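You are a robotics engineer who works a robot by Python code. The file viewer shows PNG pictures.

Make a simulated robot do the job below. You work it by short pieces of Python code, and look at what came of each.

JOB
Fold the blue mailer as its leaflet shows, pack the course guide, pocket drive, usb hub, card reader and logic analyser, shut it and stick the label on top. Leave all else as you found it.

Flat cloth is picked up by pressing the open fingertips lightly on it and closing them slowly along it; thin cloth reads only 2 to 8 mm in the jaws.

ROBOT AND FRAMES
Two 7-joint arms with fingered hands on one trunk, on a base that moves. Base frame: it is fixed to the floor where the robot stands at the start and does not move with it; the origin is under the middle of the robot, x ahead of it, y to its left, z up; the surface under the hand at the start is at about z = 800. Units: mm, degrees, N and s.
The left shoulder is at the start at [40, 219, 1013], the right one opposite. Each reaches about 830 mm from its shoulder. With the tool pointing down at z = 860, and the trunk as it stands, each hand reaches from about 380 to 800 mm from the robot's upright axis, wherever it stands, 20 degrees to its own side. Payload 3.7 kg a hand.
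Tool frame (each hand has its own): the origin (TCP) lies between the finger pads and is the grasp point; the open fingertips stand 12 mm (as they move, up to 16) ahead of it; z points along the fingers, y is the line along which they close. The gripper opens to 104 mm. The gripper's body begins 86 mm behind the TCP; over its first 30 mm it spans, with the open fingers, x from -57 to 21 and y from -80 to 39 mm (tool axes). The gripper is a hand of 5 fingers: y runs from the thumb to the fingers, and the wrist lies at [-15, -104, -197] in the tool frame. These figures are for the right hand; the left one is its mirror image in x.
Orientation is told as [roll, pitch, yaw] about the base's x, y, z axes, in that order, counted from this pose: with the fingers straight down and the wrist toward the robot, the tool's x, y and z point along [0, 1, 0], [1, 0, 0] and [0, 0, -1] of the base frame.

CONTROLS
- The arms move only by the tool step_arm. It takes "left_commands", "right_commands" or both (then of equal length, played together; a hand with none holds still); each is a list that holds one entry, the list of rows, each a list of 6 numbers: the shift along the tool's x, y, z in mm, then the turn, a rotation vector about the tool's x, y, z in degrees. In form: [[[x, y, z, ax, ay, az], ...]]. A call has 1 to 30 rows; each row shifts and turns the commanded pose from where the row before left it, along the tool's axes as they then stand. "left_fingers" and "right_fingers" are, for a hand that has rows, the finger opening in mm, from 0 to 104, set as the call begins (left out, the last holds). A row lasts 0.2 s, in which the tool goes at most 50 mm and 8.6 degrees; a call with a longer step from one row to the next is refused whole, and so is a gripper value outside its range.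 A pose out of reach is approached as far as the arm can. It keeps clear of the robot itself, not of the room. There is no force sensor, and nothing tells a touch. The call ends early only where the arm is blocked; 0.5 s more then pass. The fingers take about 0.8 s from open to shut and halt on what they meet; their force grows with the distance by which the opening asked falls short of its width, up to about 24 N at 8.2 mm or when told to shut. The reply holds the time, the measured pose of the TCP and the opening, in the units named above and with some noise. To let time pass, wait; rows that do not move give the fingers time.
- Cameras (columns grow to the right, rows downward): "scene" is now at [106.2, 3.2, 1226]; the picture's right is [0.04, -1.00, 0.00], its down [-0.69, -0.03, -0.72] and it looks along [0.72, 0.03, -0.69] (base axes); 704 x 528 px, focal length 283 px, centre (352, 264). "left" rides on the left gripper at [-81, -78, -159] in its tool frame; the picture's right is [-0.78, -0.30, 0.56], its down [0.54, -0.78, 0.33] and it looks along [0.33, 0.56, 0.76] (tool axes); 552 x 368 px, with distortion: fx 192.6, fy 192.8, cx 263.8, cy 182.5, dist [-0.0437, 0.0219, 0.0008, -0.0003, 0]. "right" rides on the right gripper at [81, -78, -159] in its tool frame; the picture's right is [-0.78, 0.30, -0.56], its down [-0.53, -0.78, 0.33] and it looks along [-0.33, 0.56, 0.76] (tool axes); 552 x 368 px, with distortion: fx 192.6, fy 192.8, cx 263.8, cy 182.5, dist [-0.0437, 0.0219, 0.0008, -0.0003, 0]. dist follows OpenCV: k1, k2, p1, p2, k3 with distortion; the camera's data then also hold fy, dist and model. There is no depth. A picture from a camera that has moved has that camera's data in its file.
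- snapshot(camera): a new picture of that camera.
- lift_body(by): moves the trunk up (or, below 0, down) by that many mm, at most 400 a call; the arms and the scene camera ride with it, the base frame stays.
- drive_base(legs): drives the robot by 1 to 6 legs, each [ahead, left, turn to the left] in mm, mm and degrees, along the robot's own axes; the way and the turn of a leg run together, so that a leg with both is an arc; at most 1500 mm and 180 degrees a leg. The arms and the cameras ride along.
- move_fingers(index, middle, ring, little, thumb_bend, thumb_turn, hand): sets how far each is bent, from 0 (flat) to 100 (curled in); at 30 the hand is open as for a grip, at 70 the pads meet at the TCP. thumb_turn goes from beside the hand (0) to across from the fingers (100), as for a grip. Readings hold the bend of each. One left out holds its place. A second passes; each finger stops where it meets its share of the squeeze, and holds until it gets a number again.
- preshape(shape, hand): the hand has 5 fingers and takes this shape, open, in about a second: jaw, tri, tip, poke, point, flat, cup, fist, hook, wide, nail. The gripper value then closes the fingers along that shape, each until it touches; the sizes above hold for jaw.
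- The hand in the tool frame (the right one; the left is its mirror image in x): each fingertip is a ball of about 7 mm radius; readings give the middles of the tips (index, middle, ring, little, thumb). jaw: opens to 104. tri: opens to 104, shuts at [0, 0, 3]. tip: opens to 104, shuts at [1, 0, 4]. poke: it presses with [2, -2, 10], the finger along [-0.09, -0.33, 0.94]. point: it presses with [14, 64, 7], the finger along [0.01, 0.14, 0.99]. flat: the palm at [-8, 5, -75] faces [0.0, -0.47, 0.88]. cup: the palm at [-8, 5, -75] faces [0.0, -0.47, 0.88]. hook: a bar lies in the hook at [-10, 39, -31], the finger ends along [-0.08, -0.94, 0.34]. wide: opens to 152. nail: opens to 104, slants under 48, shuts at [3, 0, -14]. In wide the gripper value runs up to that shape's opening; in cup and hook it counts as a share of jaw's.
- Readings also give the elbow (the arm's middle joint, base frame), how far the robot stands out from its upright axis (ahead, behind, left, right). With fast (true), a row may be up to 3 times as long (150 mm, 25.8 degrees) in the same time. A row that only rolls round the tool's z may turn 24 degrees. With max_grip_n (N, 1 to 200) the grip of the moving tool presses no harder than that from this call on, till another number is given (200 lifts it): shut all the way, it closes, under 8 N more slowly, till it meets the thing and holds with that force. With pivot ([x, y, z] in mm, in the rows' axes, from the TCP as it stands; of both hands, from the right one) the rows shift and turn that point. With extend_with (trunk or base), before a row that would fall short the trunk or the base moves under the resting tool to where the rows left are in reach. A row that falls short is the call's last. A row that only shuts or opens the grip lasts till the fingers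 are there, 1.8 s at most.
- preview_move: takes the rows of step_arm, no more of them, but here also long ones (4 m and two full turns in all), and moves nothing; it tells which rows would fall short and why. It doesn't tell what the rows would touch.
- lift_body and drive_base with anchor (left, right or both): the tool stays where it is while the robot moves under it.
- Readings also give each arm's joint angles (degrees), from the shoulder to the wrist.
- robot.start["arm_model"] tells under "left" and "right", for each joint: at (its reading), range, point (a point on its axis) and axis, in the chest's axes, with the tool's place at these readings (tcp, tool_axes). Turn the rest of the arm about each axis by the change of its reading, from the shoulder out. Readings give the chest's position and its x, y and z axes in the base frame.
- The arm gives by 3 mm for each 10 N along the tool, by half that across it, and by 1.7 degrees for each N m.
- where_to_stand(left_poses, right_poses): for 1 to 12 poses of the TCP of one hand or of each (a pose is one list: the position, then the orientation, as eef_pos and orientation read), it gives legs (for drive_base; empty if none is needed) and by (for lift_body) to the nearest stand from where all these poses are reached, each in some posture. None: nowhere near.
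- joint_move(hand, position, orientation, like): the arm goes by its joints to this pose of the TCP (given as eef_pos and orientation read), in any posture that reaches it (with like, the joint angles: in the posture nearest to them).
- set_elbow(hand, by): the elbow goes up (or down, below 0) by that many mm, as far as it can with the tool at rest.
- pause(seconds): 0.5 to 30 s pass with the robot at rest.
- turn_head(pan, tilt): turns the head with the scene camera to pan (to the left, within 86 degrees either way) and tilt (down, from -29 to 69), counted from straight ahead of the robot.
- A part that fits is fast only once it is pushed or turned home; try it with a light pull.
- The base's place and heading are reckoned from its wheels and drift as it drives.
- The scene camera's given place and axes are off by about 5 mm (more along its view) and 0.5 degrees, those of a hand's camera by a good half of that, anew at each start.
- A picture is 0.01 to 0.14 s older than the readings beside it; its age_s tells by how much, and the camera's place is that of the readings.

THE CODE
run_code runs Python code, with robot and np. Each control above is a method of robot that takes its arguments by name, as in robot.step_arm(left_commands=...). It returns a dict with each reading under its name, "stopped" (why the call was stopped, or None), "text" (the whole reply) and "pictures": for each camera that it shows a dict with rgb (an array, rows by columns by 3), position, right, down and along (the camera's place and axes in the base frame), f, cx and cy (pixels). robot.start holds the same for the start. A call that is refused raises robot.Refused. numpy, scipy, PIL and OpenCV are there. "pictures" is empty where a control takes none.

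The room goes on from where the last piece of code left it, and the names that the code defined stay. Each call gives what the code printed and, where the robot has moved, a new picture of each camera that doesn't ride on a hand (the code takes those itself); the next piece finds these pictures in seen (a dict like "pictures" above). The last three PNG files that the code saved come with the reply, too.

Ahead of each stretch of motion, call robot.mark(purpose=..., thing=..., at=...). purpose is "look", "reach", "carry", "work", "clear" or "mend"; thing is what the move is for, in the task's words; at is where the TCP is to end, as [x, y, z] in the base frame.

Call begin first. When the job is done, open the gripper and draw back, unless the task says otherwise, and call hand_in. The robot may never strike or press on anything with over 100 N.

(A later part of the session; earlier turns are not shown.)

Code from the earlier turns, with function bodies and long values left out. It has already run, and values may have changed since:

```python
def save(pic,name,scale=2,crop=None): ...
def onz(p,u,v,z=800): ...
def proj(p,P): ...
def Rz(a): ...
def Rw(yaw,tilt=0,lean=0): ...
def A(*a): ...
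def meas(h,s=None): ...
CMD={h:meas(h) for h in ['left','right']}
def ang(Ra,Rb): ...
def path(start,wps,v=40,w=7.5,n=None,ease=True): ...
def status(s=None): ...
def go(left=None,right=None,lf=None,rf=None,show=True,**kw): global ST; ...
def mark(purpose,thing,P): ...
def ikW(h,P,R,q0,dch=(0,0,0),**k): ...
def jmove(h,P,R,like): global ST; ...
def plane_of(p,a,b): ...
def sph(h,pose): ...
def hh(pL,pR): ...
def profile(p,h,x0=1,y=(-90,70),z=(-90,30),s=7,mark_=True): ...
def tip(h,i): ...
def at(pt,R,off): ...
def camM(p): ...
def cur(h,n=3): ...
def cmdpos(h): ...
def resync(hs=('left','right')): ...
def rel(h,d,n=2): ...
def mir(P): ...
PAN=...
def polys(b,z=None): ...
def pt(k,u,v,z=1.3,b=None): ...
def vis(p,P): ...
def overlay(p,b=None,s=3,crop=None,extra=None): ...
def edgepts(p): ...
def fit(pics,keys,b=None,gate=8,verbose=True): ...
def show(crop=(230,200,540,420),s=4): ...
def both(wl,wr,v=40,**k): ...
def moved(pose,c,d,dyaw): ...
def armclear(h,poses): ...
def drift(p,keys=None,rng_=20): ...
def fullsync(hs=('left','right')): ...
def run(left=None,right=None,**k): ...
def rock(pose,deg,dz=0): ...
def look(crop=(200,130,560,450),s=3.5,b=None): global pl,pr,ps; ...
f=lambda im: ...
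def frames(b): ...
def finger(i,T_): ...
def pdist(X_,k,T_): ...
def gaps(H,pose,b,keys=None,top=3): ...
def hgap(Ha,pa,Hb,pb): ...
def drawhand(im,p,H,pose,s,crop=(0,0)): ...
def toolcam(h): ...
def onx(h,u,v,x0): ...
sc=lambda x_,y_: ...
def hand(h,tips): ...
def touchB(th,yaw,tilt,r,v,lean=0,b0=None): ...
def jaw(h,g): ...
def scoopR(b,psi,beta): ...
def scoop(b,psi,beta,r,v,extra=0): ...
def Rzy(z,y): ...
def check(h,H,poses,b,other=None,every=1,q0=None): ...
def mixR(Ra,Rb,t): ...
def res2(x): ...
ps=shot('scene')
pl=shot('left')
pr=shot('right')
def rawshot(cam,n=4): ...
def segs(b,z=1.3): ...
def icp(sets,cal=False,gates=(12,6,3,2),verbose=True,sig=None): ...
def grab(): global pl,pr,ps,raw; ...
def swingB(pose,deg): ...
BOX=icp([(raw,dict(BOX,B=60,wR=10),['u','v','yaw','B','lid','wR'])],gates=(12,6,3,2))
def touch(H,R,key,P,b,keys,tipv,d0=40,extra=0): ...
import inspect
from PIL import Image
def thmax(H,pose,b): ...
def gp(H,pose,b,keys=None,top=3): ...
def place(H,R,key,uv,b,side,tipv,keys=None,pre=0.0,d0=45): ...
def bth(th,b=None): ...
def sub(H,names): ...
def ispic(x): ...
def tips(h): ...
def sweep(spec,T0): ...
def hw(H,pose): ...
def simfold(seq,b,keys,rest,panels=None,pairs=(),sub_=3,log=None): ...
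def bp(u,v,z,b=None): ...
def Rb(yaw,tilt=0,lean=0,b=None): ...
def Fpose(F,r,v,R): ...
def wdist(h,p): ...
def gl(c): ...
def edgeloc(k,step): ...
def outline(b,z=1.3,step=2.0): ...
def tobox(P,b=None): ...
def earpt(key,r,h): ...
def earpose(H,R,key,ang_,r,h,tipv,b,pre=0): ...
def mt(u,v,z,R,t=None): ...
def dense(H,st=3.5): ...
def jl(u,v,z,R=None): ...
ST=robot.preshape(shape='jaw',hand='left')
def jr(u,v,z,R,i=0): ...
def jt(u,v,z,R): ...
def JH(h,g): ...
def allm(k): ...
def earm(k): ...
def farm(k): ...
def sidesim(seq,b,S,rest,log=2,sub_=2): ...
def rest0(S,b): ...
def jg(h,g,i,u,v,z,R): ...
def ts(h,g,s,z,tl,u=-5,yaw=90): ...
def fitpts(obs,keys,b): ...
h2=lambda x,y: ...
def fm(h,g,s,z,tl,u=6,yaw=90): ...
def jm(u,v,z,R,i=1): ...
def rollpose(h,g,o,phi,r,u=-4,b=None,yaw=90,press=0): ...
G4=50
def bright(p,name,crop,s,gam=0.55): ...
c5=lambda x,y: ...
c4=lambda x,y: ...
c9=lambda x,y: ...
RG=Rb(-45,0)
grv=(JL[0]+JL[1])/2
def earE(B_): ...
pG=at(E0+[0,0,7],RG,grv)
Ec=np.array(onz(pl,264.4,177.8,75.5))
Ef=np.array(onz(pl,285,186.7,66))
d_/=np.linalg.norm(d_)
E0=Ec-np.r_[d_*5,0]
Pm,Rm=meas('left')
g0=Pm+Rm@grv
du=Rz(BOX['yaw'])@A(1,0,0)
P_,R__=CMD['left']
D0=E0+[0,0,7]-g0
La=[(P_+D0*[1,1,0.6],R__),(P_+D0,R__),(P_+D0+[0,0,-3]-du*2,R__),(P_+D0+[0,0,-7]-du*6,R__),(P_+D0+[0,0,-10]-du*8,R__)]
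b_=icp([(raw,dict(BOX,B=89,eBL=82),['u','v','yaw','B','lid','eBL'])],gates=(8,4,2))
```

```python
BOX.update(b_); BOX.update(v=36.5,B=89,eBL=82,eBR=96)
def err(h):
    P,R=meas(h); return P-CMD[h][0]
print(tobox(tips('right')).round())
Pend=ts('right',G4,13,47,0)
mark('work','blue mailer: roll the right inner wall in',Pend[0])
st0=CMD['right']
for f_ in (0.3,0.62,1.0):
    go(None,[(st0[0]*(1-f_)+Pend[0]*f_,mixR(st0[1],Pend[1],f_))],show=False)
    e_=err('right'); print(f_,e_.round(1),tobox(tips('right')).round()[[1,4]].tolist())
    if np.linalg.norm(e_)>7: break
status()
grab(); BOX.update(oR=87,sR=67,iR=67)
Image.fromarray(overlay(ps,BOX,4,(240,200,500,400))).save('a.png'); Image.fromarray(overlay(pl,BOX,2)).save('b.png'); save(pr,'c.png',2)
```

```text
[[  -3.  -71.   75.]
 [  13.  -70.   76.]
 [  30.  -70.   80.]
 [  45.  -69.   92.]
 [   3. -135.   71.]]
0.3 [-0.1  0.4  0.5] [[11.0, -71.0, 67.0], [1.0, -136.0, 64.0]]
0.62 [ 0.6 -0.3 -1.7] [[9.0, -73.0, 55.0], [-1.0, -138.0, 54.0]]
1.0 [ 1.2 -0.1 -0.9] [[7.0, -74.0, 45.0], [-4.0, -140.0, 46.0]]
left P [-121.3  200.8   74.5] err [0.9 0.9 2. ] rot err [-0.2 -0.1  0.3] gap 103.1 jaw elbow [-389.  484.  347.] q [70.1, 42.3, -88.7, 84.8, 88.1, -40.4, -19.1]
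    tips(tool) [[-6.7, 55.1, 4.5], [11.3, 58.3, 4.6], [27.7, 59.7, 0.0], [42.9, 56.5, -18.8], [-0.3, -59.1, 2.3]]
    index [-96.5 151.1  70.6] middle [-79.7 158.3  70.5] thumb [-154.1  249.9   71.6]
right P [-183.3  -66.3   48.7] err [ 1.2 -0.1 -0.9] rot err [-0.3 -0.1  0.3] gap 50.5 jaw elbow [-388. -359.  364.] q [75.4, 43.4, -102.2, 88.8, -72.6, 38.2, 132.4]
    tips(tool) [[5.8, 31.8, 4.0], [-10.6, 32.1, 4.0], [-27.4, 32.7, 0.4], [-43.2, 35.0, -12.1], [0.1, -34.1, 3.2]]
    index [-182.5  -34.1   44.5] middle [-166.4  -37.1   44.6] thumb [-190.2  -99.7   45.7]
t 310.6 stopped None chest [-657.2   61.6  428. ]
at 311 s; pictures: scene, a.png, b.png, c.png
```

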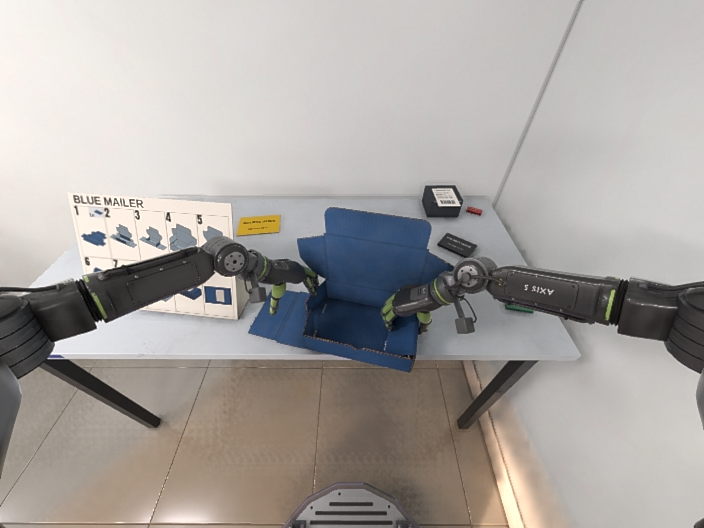

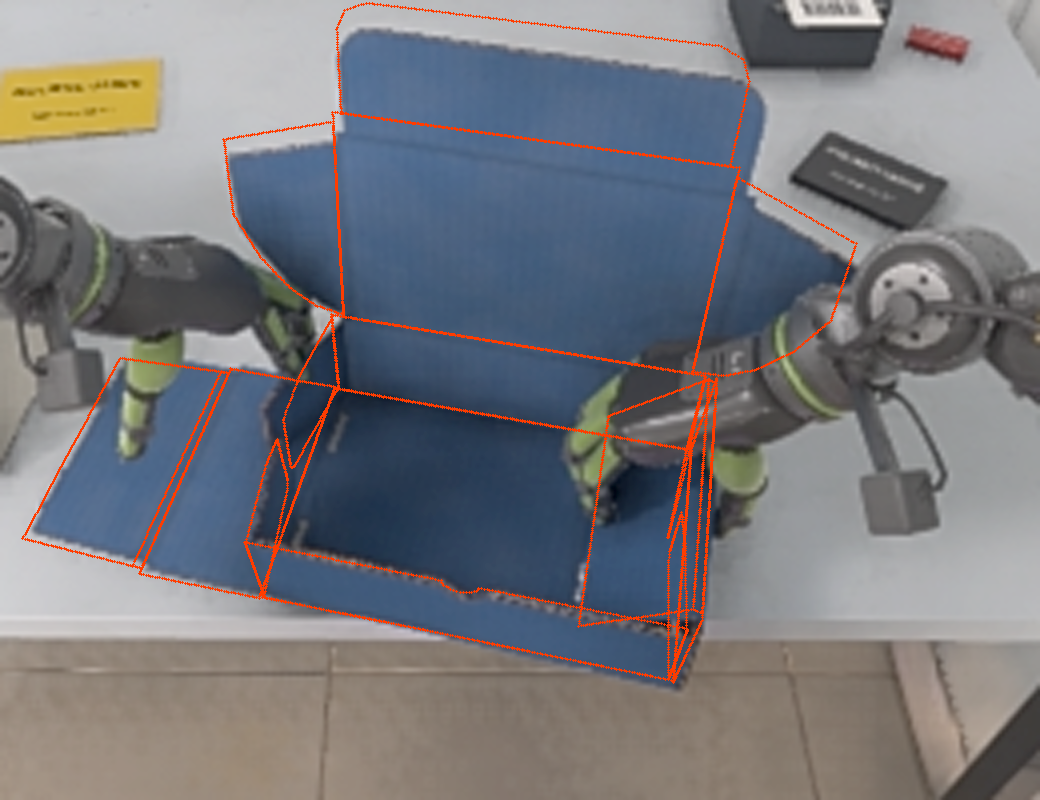

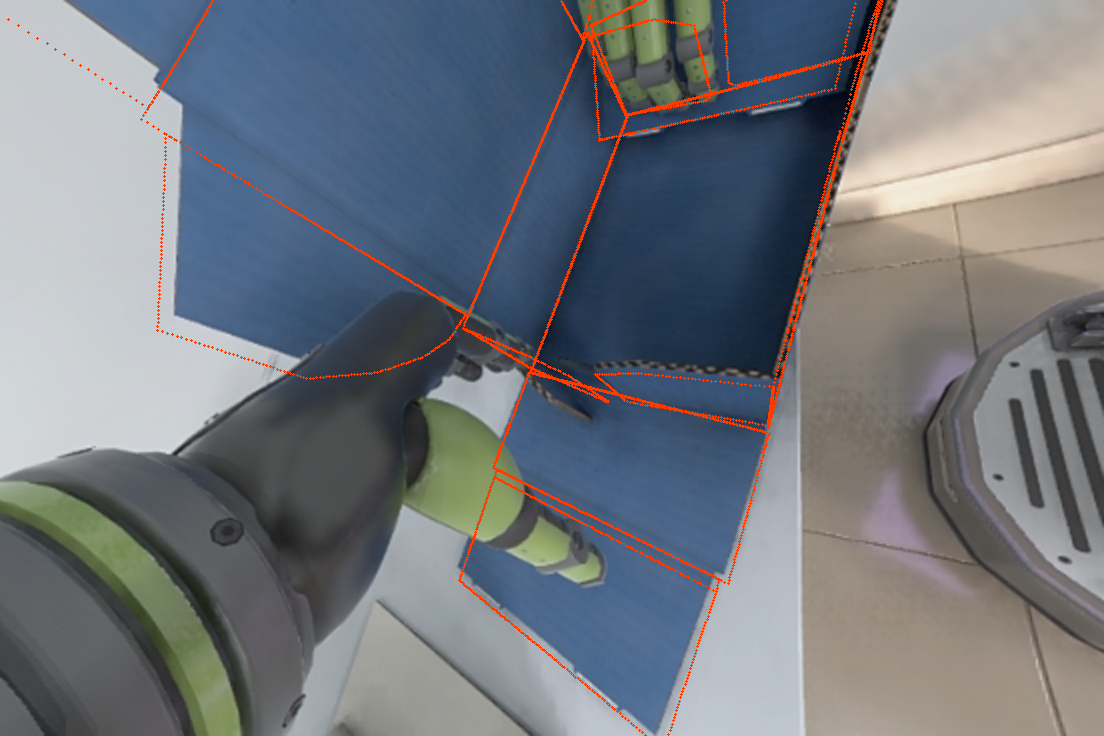

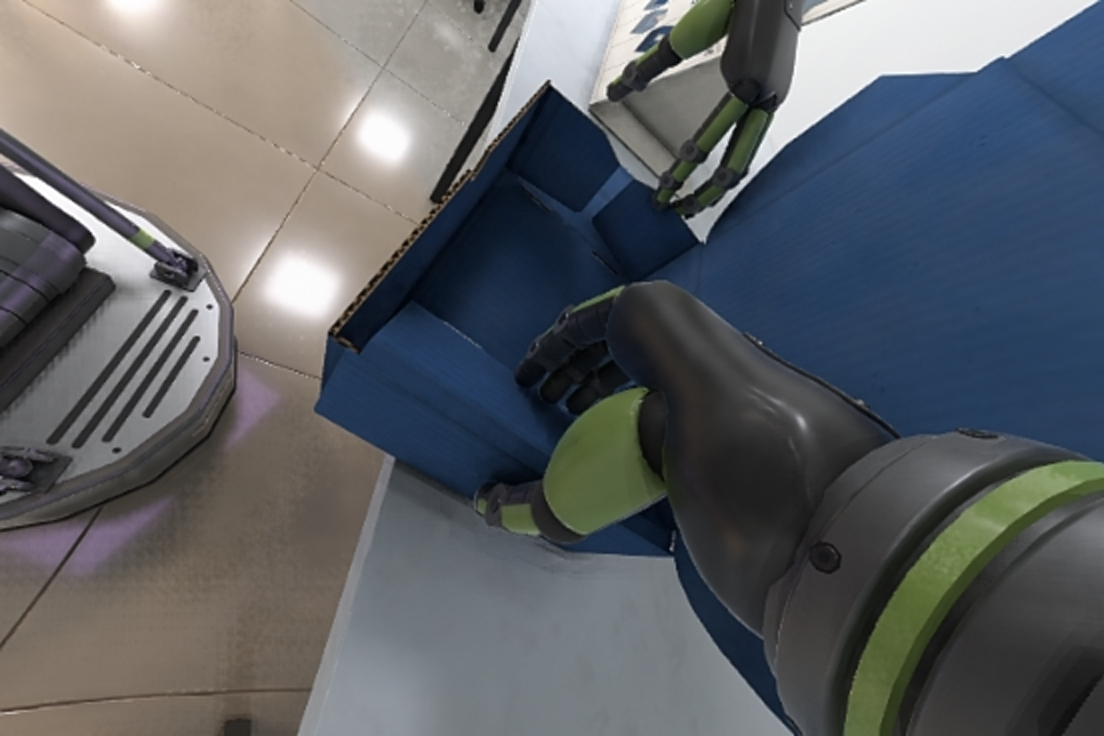

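```python
P_,R__=CMD['right']; dv=Rz(BOX['yaw'])@A(0,1,0)
mark('work','blue mailer: press the right inner wall out against the ears',P_-dv*10+[0,0,-12])
go(None,[(P_-dv*3+[0,0,-6],R__),(P_-dv*6+[0,0,-11],R__)],rf=26,show=False)
print(err('right').round(1),ST['right_finger_gap'])
go(None,[(P_-dv*8+[0,0,-12],R__),(P_-dv*10+[0,0,-12],R__),(P_-dv*10+[0,0,-12],R__)],rf=0)
print(tobox(tips('right')).round())
grab(); BOX.update(oR=90,sR=90,iR=90,eBR=90,eFR=90,B=89,lid=0)
b_=fit([ps,pl,pr],['u','v','yaw'],dict(BOX,v=41),gate=10); BOX.update(b_)
Image.fromarray(overlay(ps,BOX,4,(240,200,500,400))).save('a.png'); bright(pl,'b.png',(250,0,470,130),5); bright(pr,'c.png',(130,100,380,300),4)
```

```text
[-1.  -2.5  0.1] 27.4
left P [-120.1  202.4   73.8] err [2.1 2.6 1.3] rot err [0.  0.1 0.8] gap 103.0 jaw elbow [-389.  484.  347.] q [70.2, 42.4, -88.9, 84.7, 87.6, -40.4, -18.3]
    tips(tool) [[-7.0, 58.1, 3.0], [11.3, 57.9, 3.7], [27.7, 59.7, 0.0], [42.9, 56.5, -18.8], [-0.3, -59.1, 2.3]]
    index [-93.4 150.3  71.1] middle [-78.4 160.7  70.4] thumb [-153.3  251.3   71.2]
right P [-186.8  -77.1   37.3] err [-0.3 -1.1 -0.3] rot err [-0.6  0.1  0.2] gap 13.1 jaw elbow [-395. -363.  356.] q [73.8, 44.1, -102.0, 87.9, -72.0, 37.9, 130.1]
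    tips(tool) [[6.2, 9.8, 2.6], [-11.0, 9.1, 2.8], [-27.8, 9.3, 0.2], [-42.8, 12.7, -12.3], [1.1, -8.7, 0.9]]
    index [-190.9  -66.3   34.6] middle [-174.2  -70.5   34.4] thumb [-189.6  -85.4   36.5]
t 313.1 stopped None chest [-657.2   61.8  428. ]
[[ -11. -107.   35.]
 [   6. -108.   34.]
 [  23. -108.   37.]
 [  38. -104.   50.]
 [  -6. -126.   36.]]
{'u': -156.1, 'v': 45.0, 'yaw': -15.9} n [487, 747, 267] median px [0.95, 0.82, 0.99]
at 313 s; pictures: scene, a.png, b.png, c.png
```

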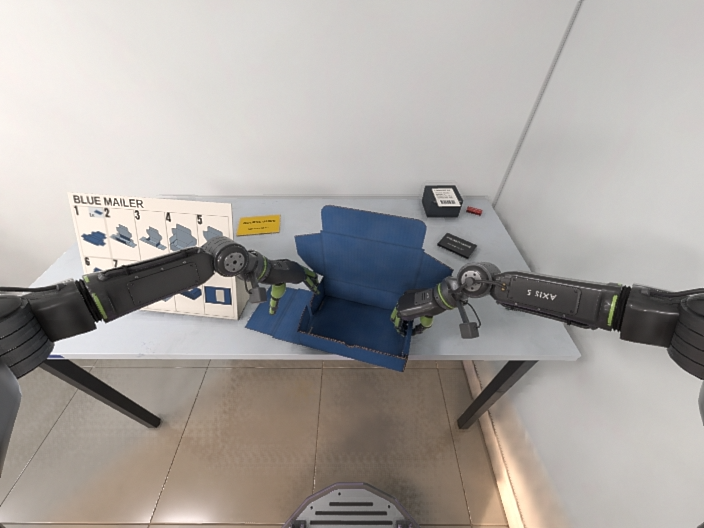

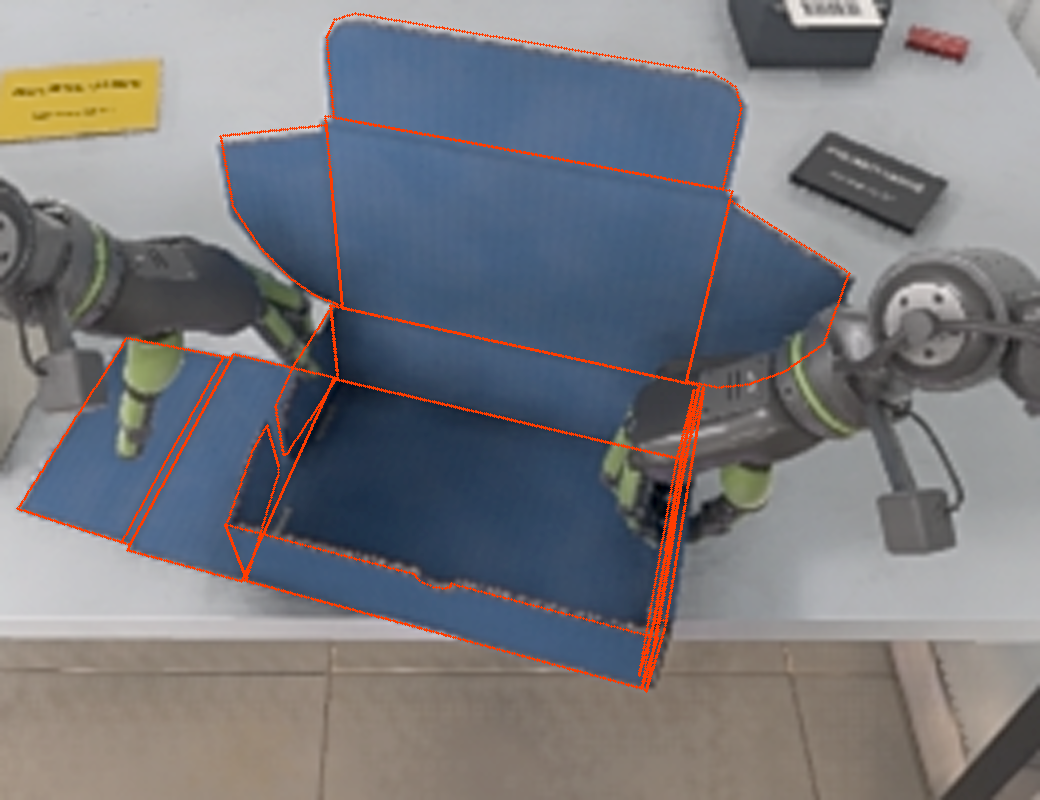

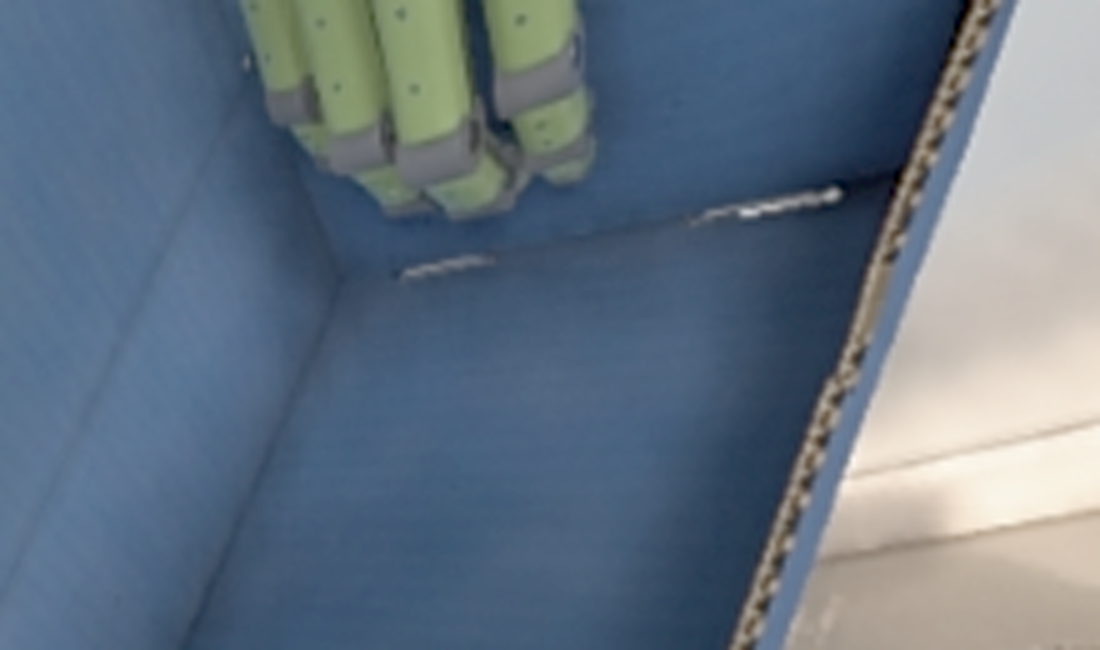

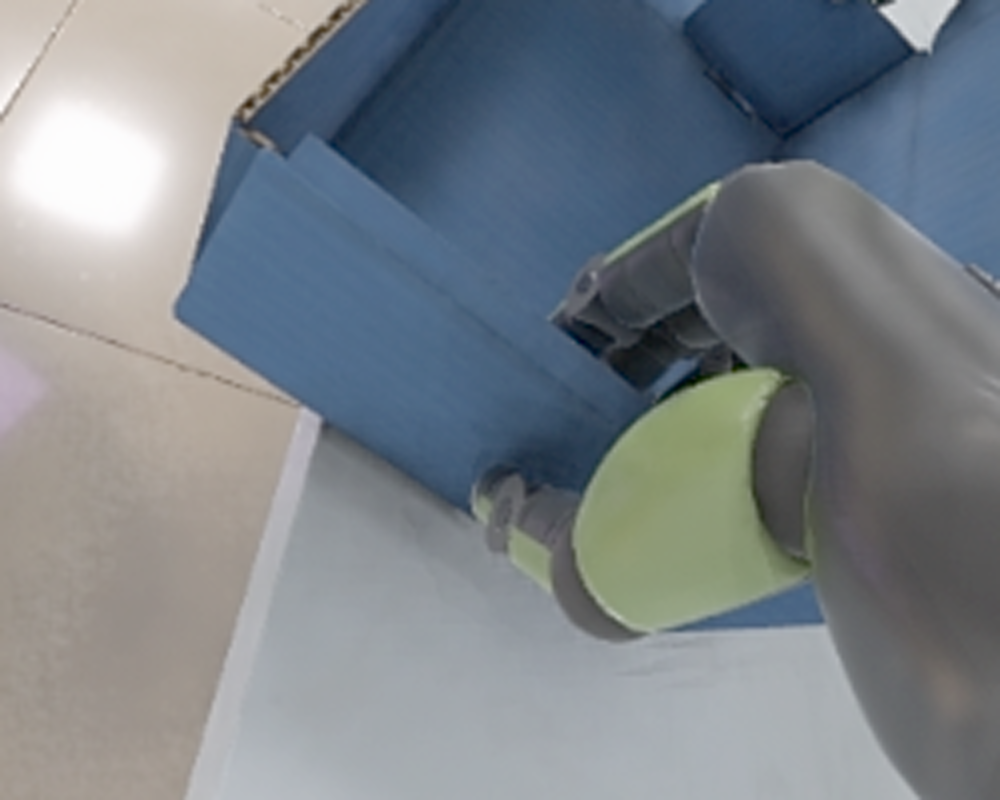

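```python
raw,ps,pl,pr=grab()
status()
print(BOX)
save(ps,'s',2,None) if False else None
import inspect
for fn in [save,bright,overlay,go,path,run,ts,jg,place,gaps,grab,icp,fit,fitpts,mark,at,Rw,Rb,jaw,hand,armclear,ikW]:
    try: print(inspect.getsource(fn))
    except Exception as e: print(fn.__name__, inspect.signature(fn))
```

```text
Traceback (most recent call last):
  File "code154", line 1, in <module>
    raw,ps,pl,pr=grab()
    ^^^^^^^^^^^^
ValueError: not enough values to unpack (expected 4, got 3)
at 313 s; pictures: none, as the robot has not moved
```

```python
import inspect
names=['save','bright','overlay','go','path','run','prev','ts','jg','place','gaps','gp','hgap','grab','icp','fit','fitpts','mark','at','Rw','Rb','jaw','hand','JH','armclear','ikW','status','jmove','err','meas','tips','bp','tobox','pt','frames','proj','ray','onz','tri','ortho','wdist','resync','fullsync','fm','rollpose','earpose','simfold','sidesim','mixR','ang','h2','toW','toB']
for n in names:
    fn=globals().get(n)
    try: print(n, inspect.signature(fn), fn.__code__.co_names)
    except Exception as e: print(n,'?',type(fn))
print(BOX); print(PAN)
```

```text
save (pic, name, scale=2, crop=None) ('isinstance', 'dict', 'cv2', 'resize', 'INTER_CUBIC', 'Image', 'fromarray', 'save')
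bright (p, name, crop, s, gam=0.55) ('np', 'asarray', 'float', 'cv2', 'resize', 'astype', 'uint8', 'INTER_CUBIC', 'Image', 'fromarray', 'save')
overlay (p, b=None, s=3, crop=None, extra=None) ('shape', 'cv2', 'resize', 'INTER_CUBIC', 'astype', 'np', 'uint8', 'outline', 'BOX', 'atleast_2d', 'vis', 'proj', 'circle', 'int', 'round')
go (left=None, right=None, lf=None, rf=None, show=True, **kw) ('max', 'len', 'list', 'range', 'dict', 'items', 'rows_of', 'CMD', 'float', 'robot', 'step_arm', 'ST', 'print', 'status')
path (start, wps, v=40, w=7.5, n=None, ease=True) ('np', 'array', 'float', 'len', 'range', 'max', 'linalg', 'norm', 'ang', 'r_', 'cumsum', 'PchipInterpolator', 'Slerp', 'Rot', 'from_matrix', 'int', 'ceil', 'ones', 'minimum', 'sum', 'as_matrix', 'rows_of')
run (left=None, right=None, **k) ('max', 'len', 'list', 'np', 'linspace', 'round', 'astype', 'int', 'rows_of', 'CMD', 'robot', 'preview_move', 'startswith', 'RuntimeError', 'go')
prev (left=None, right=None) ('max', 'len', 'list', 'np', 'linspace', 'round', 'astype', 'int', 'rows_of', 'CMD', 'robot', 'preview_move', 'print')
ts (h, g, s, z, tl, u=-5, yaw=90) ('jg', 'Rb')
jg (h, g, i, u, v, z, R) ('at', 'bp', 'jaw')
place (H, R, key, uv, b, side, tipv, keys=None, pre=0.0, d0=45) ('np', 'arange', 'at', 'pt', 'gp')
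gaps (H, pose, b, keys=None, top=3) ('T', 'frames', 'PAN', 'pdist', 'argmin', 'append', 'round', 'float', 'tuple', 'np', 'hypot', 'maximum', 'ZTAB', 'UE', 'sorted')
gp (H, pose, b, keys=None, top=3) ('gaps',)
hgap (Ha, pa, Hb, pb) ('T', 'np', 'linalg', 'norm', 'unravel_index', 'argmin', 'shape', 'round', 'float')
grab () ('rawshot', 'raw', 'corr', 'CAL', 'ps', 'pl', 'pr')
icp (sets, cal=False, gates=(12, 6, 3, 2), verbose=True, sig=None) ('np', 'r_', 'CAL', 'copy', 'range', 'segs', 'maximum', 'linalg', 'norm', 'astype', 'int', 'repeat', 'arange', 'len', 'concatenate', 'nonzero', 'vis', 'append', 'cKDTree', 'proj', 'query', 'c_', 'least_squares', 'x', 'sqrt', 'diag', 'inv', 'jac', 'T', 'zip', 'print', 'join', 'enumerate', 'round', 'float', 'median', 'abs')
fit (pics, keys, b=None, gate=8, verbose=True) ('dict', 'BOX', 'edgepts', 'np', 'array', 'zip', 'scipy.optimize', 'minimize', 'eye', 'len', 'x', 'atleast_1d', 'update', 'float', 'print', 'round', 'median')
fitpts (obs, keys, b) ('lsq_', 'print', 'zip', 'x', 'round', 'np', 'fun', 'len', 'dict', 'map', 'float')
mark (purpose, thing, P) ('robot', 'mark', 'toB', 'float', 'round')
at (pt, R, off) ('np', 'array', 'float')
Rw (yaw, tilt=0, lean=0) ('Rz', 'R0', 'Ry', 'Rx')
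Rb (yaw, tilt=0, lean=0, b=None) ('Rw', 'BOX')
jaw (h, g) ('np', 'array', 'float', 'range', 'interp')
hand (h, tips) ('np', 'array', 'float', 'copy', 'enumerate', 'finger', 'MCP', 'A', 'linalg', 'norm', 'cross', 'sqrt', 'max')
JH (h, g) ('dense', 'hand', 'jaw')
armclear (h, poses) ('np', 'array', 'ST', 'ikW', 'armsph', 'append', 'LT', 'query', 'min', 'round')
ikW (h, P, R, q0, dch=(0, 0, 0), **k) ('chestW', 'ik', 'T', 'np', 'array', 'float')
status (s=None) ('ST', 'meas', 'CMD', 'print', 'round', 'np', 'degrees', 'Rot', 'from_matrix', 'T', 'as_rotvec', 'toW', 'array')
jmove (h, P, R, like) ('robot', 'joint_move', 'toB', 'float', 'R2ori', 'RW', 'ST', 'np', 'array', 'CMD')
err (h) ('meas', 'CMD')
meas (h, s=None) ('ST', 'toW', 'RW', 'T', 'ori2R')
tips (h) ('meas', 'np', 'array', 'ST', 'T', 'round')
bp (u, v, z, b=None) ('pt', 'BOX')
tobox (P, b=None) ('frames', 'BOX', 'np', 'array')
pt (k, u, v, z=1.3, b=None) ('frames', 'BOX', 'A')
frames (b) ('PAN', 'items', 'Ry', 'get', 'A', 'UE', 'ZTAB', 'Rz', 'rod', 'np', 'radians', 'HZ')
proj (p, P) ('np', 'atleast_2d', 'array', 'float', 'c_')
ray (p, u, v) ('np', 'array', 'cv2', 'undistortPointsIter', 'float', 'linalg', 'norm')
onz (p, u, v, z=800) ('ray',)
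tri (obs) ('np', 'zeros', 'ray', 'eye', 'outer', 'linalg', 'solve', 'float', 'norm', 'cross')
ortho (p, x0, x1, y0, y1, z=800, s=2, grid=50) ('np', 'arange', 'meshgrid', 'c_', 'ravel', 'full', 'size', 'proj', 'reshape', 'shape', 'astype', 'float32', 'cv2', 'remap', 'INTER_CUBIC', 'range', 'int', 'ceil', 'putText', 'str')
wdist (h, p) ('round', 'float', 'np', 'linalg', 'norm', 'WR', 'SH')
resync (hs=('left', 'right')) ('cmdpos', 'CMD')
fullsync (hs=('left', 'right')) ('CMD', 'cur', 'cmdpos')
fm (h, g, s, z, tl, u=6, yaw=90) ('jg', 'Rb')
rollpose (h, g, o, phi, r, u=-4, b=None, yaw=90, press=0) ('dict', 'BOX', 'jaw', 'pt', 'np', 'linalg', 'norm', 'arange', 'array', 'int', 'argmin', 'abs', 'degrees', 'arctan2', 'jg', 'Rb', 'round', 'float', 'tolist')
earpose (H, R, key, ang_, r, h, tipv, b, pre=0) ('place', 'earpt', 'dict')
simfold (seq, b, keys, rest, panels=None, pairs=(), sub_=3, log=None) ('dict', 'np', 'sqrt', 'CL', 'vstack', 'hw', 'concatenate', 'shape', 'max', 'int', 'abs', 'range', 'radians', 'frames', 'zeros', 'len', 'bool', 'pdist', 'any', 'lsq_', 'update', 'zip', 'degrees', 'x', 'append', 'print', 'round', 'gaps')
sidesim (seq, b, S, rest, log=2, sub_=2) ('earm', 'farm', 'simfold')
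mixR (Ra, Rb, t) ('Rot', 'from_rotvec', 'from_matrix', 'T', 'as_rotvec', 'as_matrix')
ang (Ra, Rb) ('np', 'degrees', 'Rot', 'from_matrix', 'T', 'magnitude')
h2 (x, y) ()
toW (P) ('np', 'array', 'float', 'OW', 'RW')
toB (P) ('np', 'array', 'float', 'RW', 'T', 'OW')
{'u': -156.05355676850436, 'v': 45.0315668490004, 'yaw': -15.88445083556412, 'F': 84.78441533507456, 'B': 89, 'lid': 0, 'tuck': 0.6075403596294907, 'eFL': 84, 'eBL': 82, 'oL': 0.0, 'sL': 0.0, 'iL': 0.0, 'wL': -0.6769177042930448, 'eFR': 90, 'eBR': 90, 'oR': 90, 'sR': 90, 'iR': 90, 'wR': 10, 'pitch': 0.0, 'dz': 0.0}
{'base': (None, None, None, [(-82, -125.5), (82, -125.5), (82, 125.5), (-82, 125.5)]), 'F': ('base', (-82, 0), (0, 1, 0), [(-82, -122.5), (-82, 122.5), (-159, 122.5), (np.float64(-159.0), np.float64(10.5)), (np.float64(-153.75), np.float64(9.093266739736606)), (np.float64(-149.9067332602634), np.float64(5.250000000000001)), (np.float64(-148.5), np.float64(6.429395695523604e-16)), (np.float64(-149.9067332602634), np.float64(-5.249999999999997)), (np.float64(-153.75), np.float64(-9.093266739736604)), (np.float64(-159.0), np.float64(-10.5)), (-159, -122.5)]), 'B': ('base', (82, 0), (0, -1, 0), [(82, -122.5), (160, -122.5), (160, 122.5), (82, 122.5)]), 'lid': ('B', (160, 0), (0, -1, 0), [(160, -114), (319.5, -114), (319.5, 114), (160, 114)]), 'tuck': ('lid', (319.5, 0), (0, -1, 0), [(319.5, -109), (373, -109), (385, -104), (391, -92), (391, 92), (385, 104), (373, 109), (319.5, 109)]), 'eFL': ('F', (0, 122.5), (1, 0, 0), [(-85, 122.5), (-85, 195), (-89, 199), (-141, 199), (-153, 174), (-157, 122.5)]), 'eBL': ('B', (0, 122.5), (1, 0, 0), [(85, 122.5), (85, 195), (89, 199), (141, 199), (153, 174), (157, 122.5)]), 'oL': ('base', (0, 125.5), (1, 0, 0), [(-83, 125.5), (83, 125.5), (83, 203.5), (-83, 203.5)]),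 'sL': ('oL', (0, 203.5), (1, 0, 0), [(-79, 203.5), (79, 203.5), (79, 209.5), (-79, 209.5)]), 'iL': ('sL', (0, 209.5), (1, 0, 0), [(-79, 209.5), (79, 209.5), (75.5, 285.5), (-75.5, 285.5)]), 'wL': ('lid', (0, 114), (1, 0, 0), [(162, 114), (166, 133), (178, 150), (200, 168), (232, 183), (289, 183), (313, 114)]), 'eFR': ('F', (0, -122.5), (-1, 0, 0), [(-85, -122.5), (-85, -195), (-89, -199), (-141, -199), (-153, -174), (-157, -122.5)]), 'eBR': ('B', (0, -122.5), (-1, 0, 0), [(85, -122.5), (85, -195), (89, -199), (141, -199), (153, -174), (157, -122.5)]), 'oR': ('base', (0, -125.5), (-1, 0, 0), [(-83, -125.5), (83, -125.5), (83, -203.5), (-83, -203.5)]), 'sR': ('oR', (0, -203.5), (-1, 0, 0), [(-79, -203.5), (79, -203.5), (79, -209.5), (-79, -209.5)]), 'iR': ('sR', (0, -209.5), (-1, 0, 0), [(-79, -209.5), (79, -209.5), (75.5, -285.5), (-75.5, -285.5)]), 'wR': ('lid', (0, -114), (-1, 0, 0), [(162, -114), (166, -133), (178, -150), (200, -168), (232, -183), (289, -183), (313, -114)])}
at 313 s; pictures: none, as the robot has not moved
```

```python
r_=grab(); print(type(r_), len(r_))
status()
save(ps,'s',2); save(pl,'l',2); save(pr,'r',2)
```

```text
<class 'list'> 3
left P [-120.1  202.4   73.8] err [2.1 2.6 1.3] rot err [0.  0.1 0.8] gap 103.0 jaw elbow [-389.  484.  347.] q [70.2, 42.4, -88.9, 84.7, 87.6, -40.4, -18.3]
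    tips(tool) [[-7.0, 58.1, 3.0], [11.3, 57.9, 3.7], [27.7, 59.7, 0.0], [42.9, 56.5, -18.8], [-0.3, -59.1, 2.3]]
    index [-93.4 150.3  71.1] middle [-78.4 160.7  70.4] thumb [-153.3  251.3   71.2]
right P [-186.8  -77.1   37.3] err [-0.3 -1.1 -0.3] rot err [-0.6  0.1  0.2] gap 13.1 jaw elbow [-395. -363.  356.] q [73.8, 44.1, -102.0, 87.9, -72.0, 37.9, 130.1]
    tips(tool) [[6.2, 9.8, 2.6], [-11.0, 9.1, 2.8], [-27.8, 9.3, 0.2], [-42.8, 12.7, -12.3], [1.1, -8.7, 0.9]]
    index [-190.9  -66.3   34.6] middle [-174.2  -70.5   34.4] thumb [-189.6  -85.4   36.5]
t 313.1 stopped None chest [-657.2   61.8  428. ]
Traceback (most recent call last):
  File "code156", line 3, in <module>
    save(ps,'s',2); save(pl,'l',2); save(pr,'r',2)
    ~~~~^^^^^^^^^^
  File "code1", line 13, in save
    Image.fromarray(im).save(name)
    ~~~~~~~~~~~~~~~~~~~~~~~~^^^^^^
ValueError: unknown file extension:
at 313 s; pictures: none, as the robot has not moved
```

```python
save(ps,'s.png',2); save(pl,'l.png',2); save(pr,'r.png',2)
```

```text
at 313 s; pictures: s.png, l.png, r.png
```

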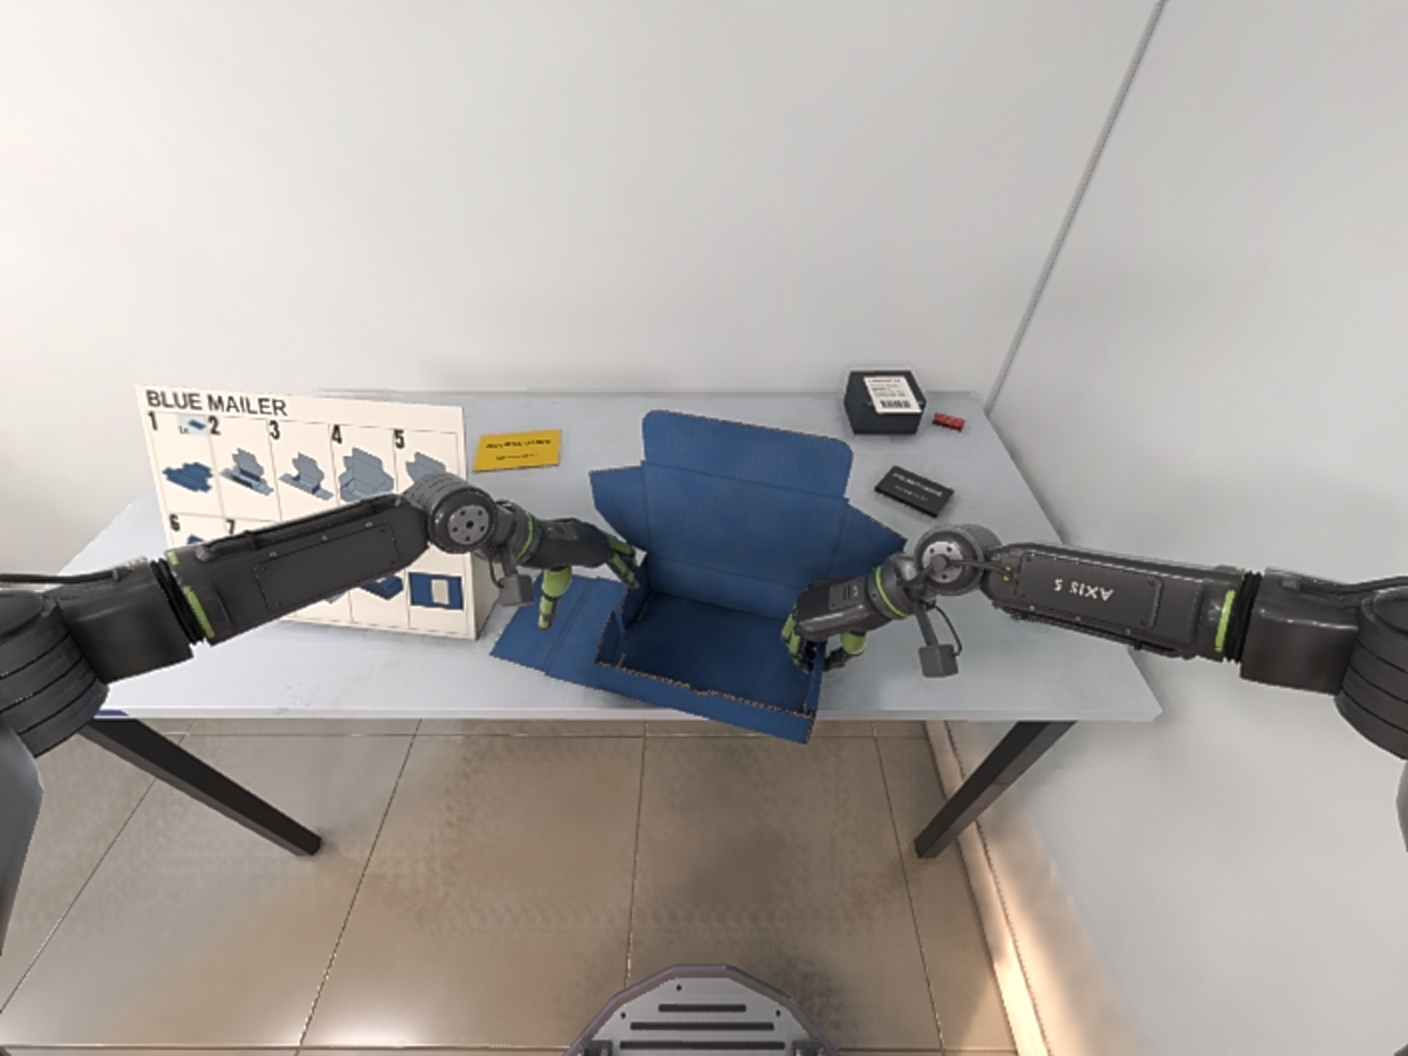

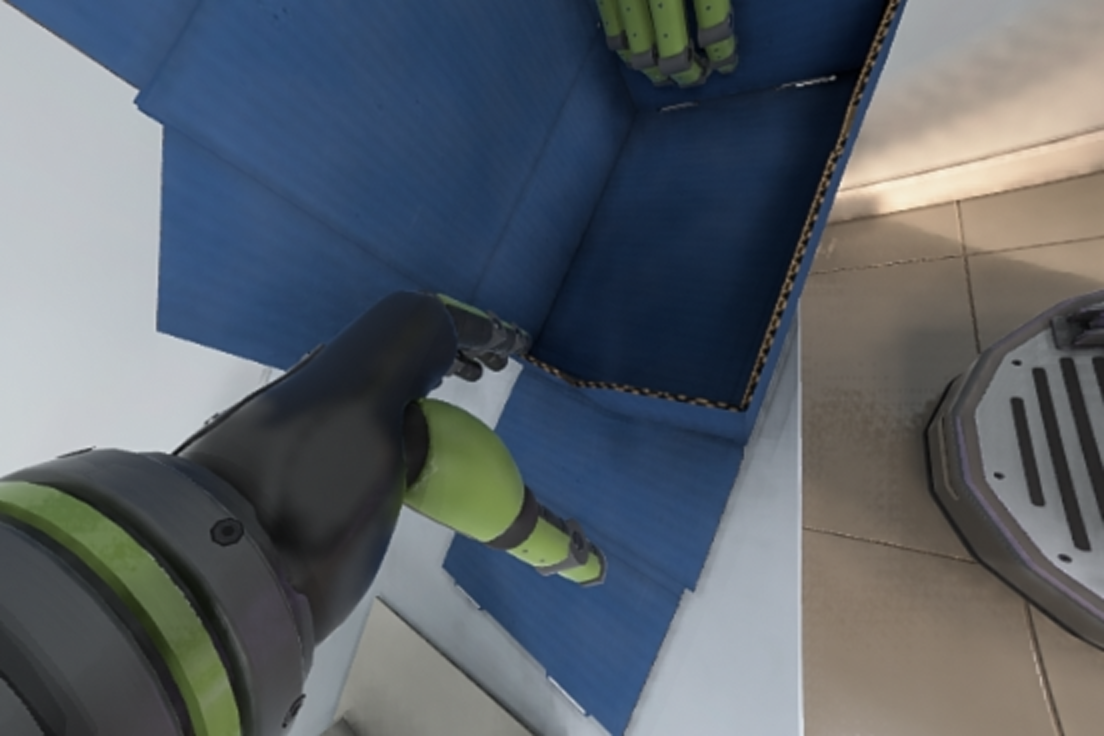

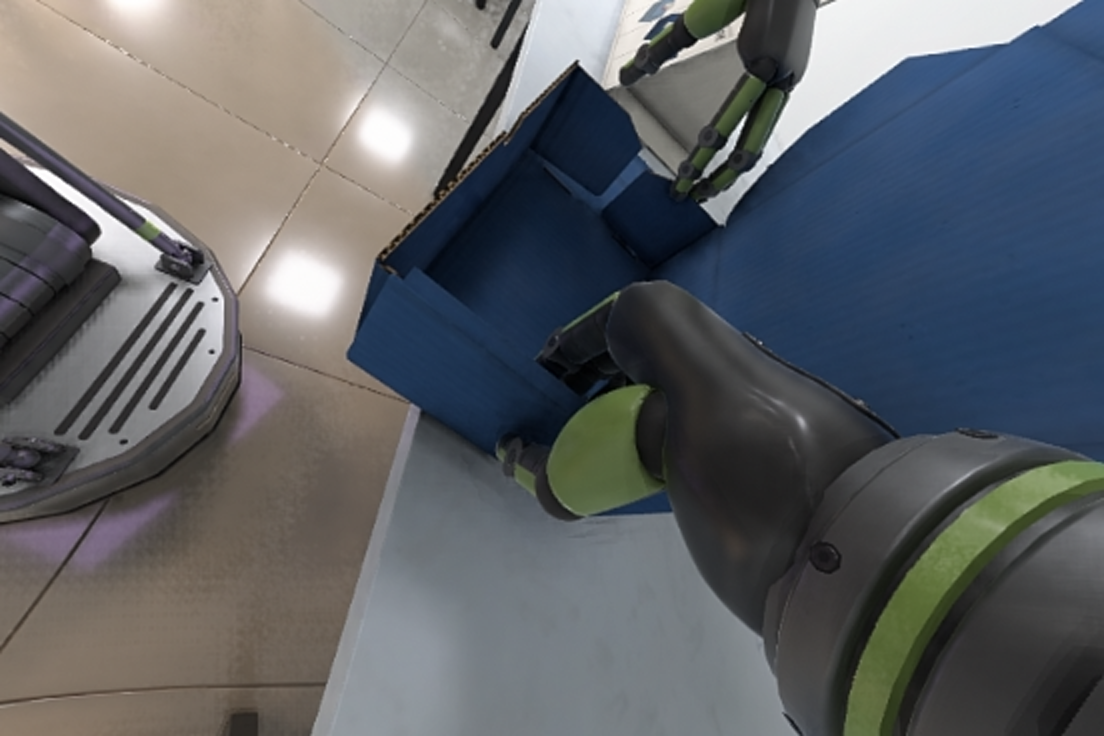

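```python
bright(pl,'a.png',(290,0,460,90),7)
bright(pr,'b.png',(160,110,330,250),6)
bright(ps,'c.png',(370,280,460,380),9)
```

```text
at 313 s; pictures: a.png, b.png, c.png
```

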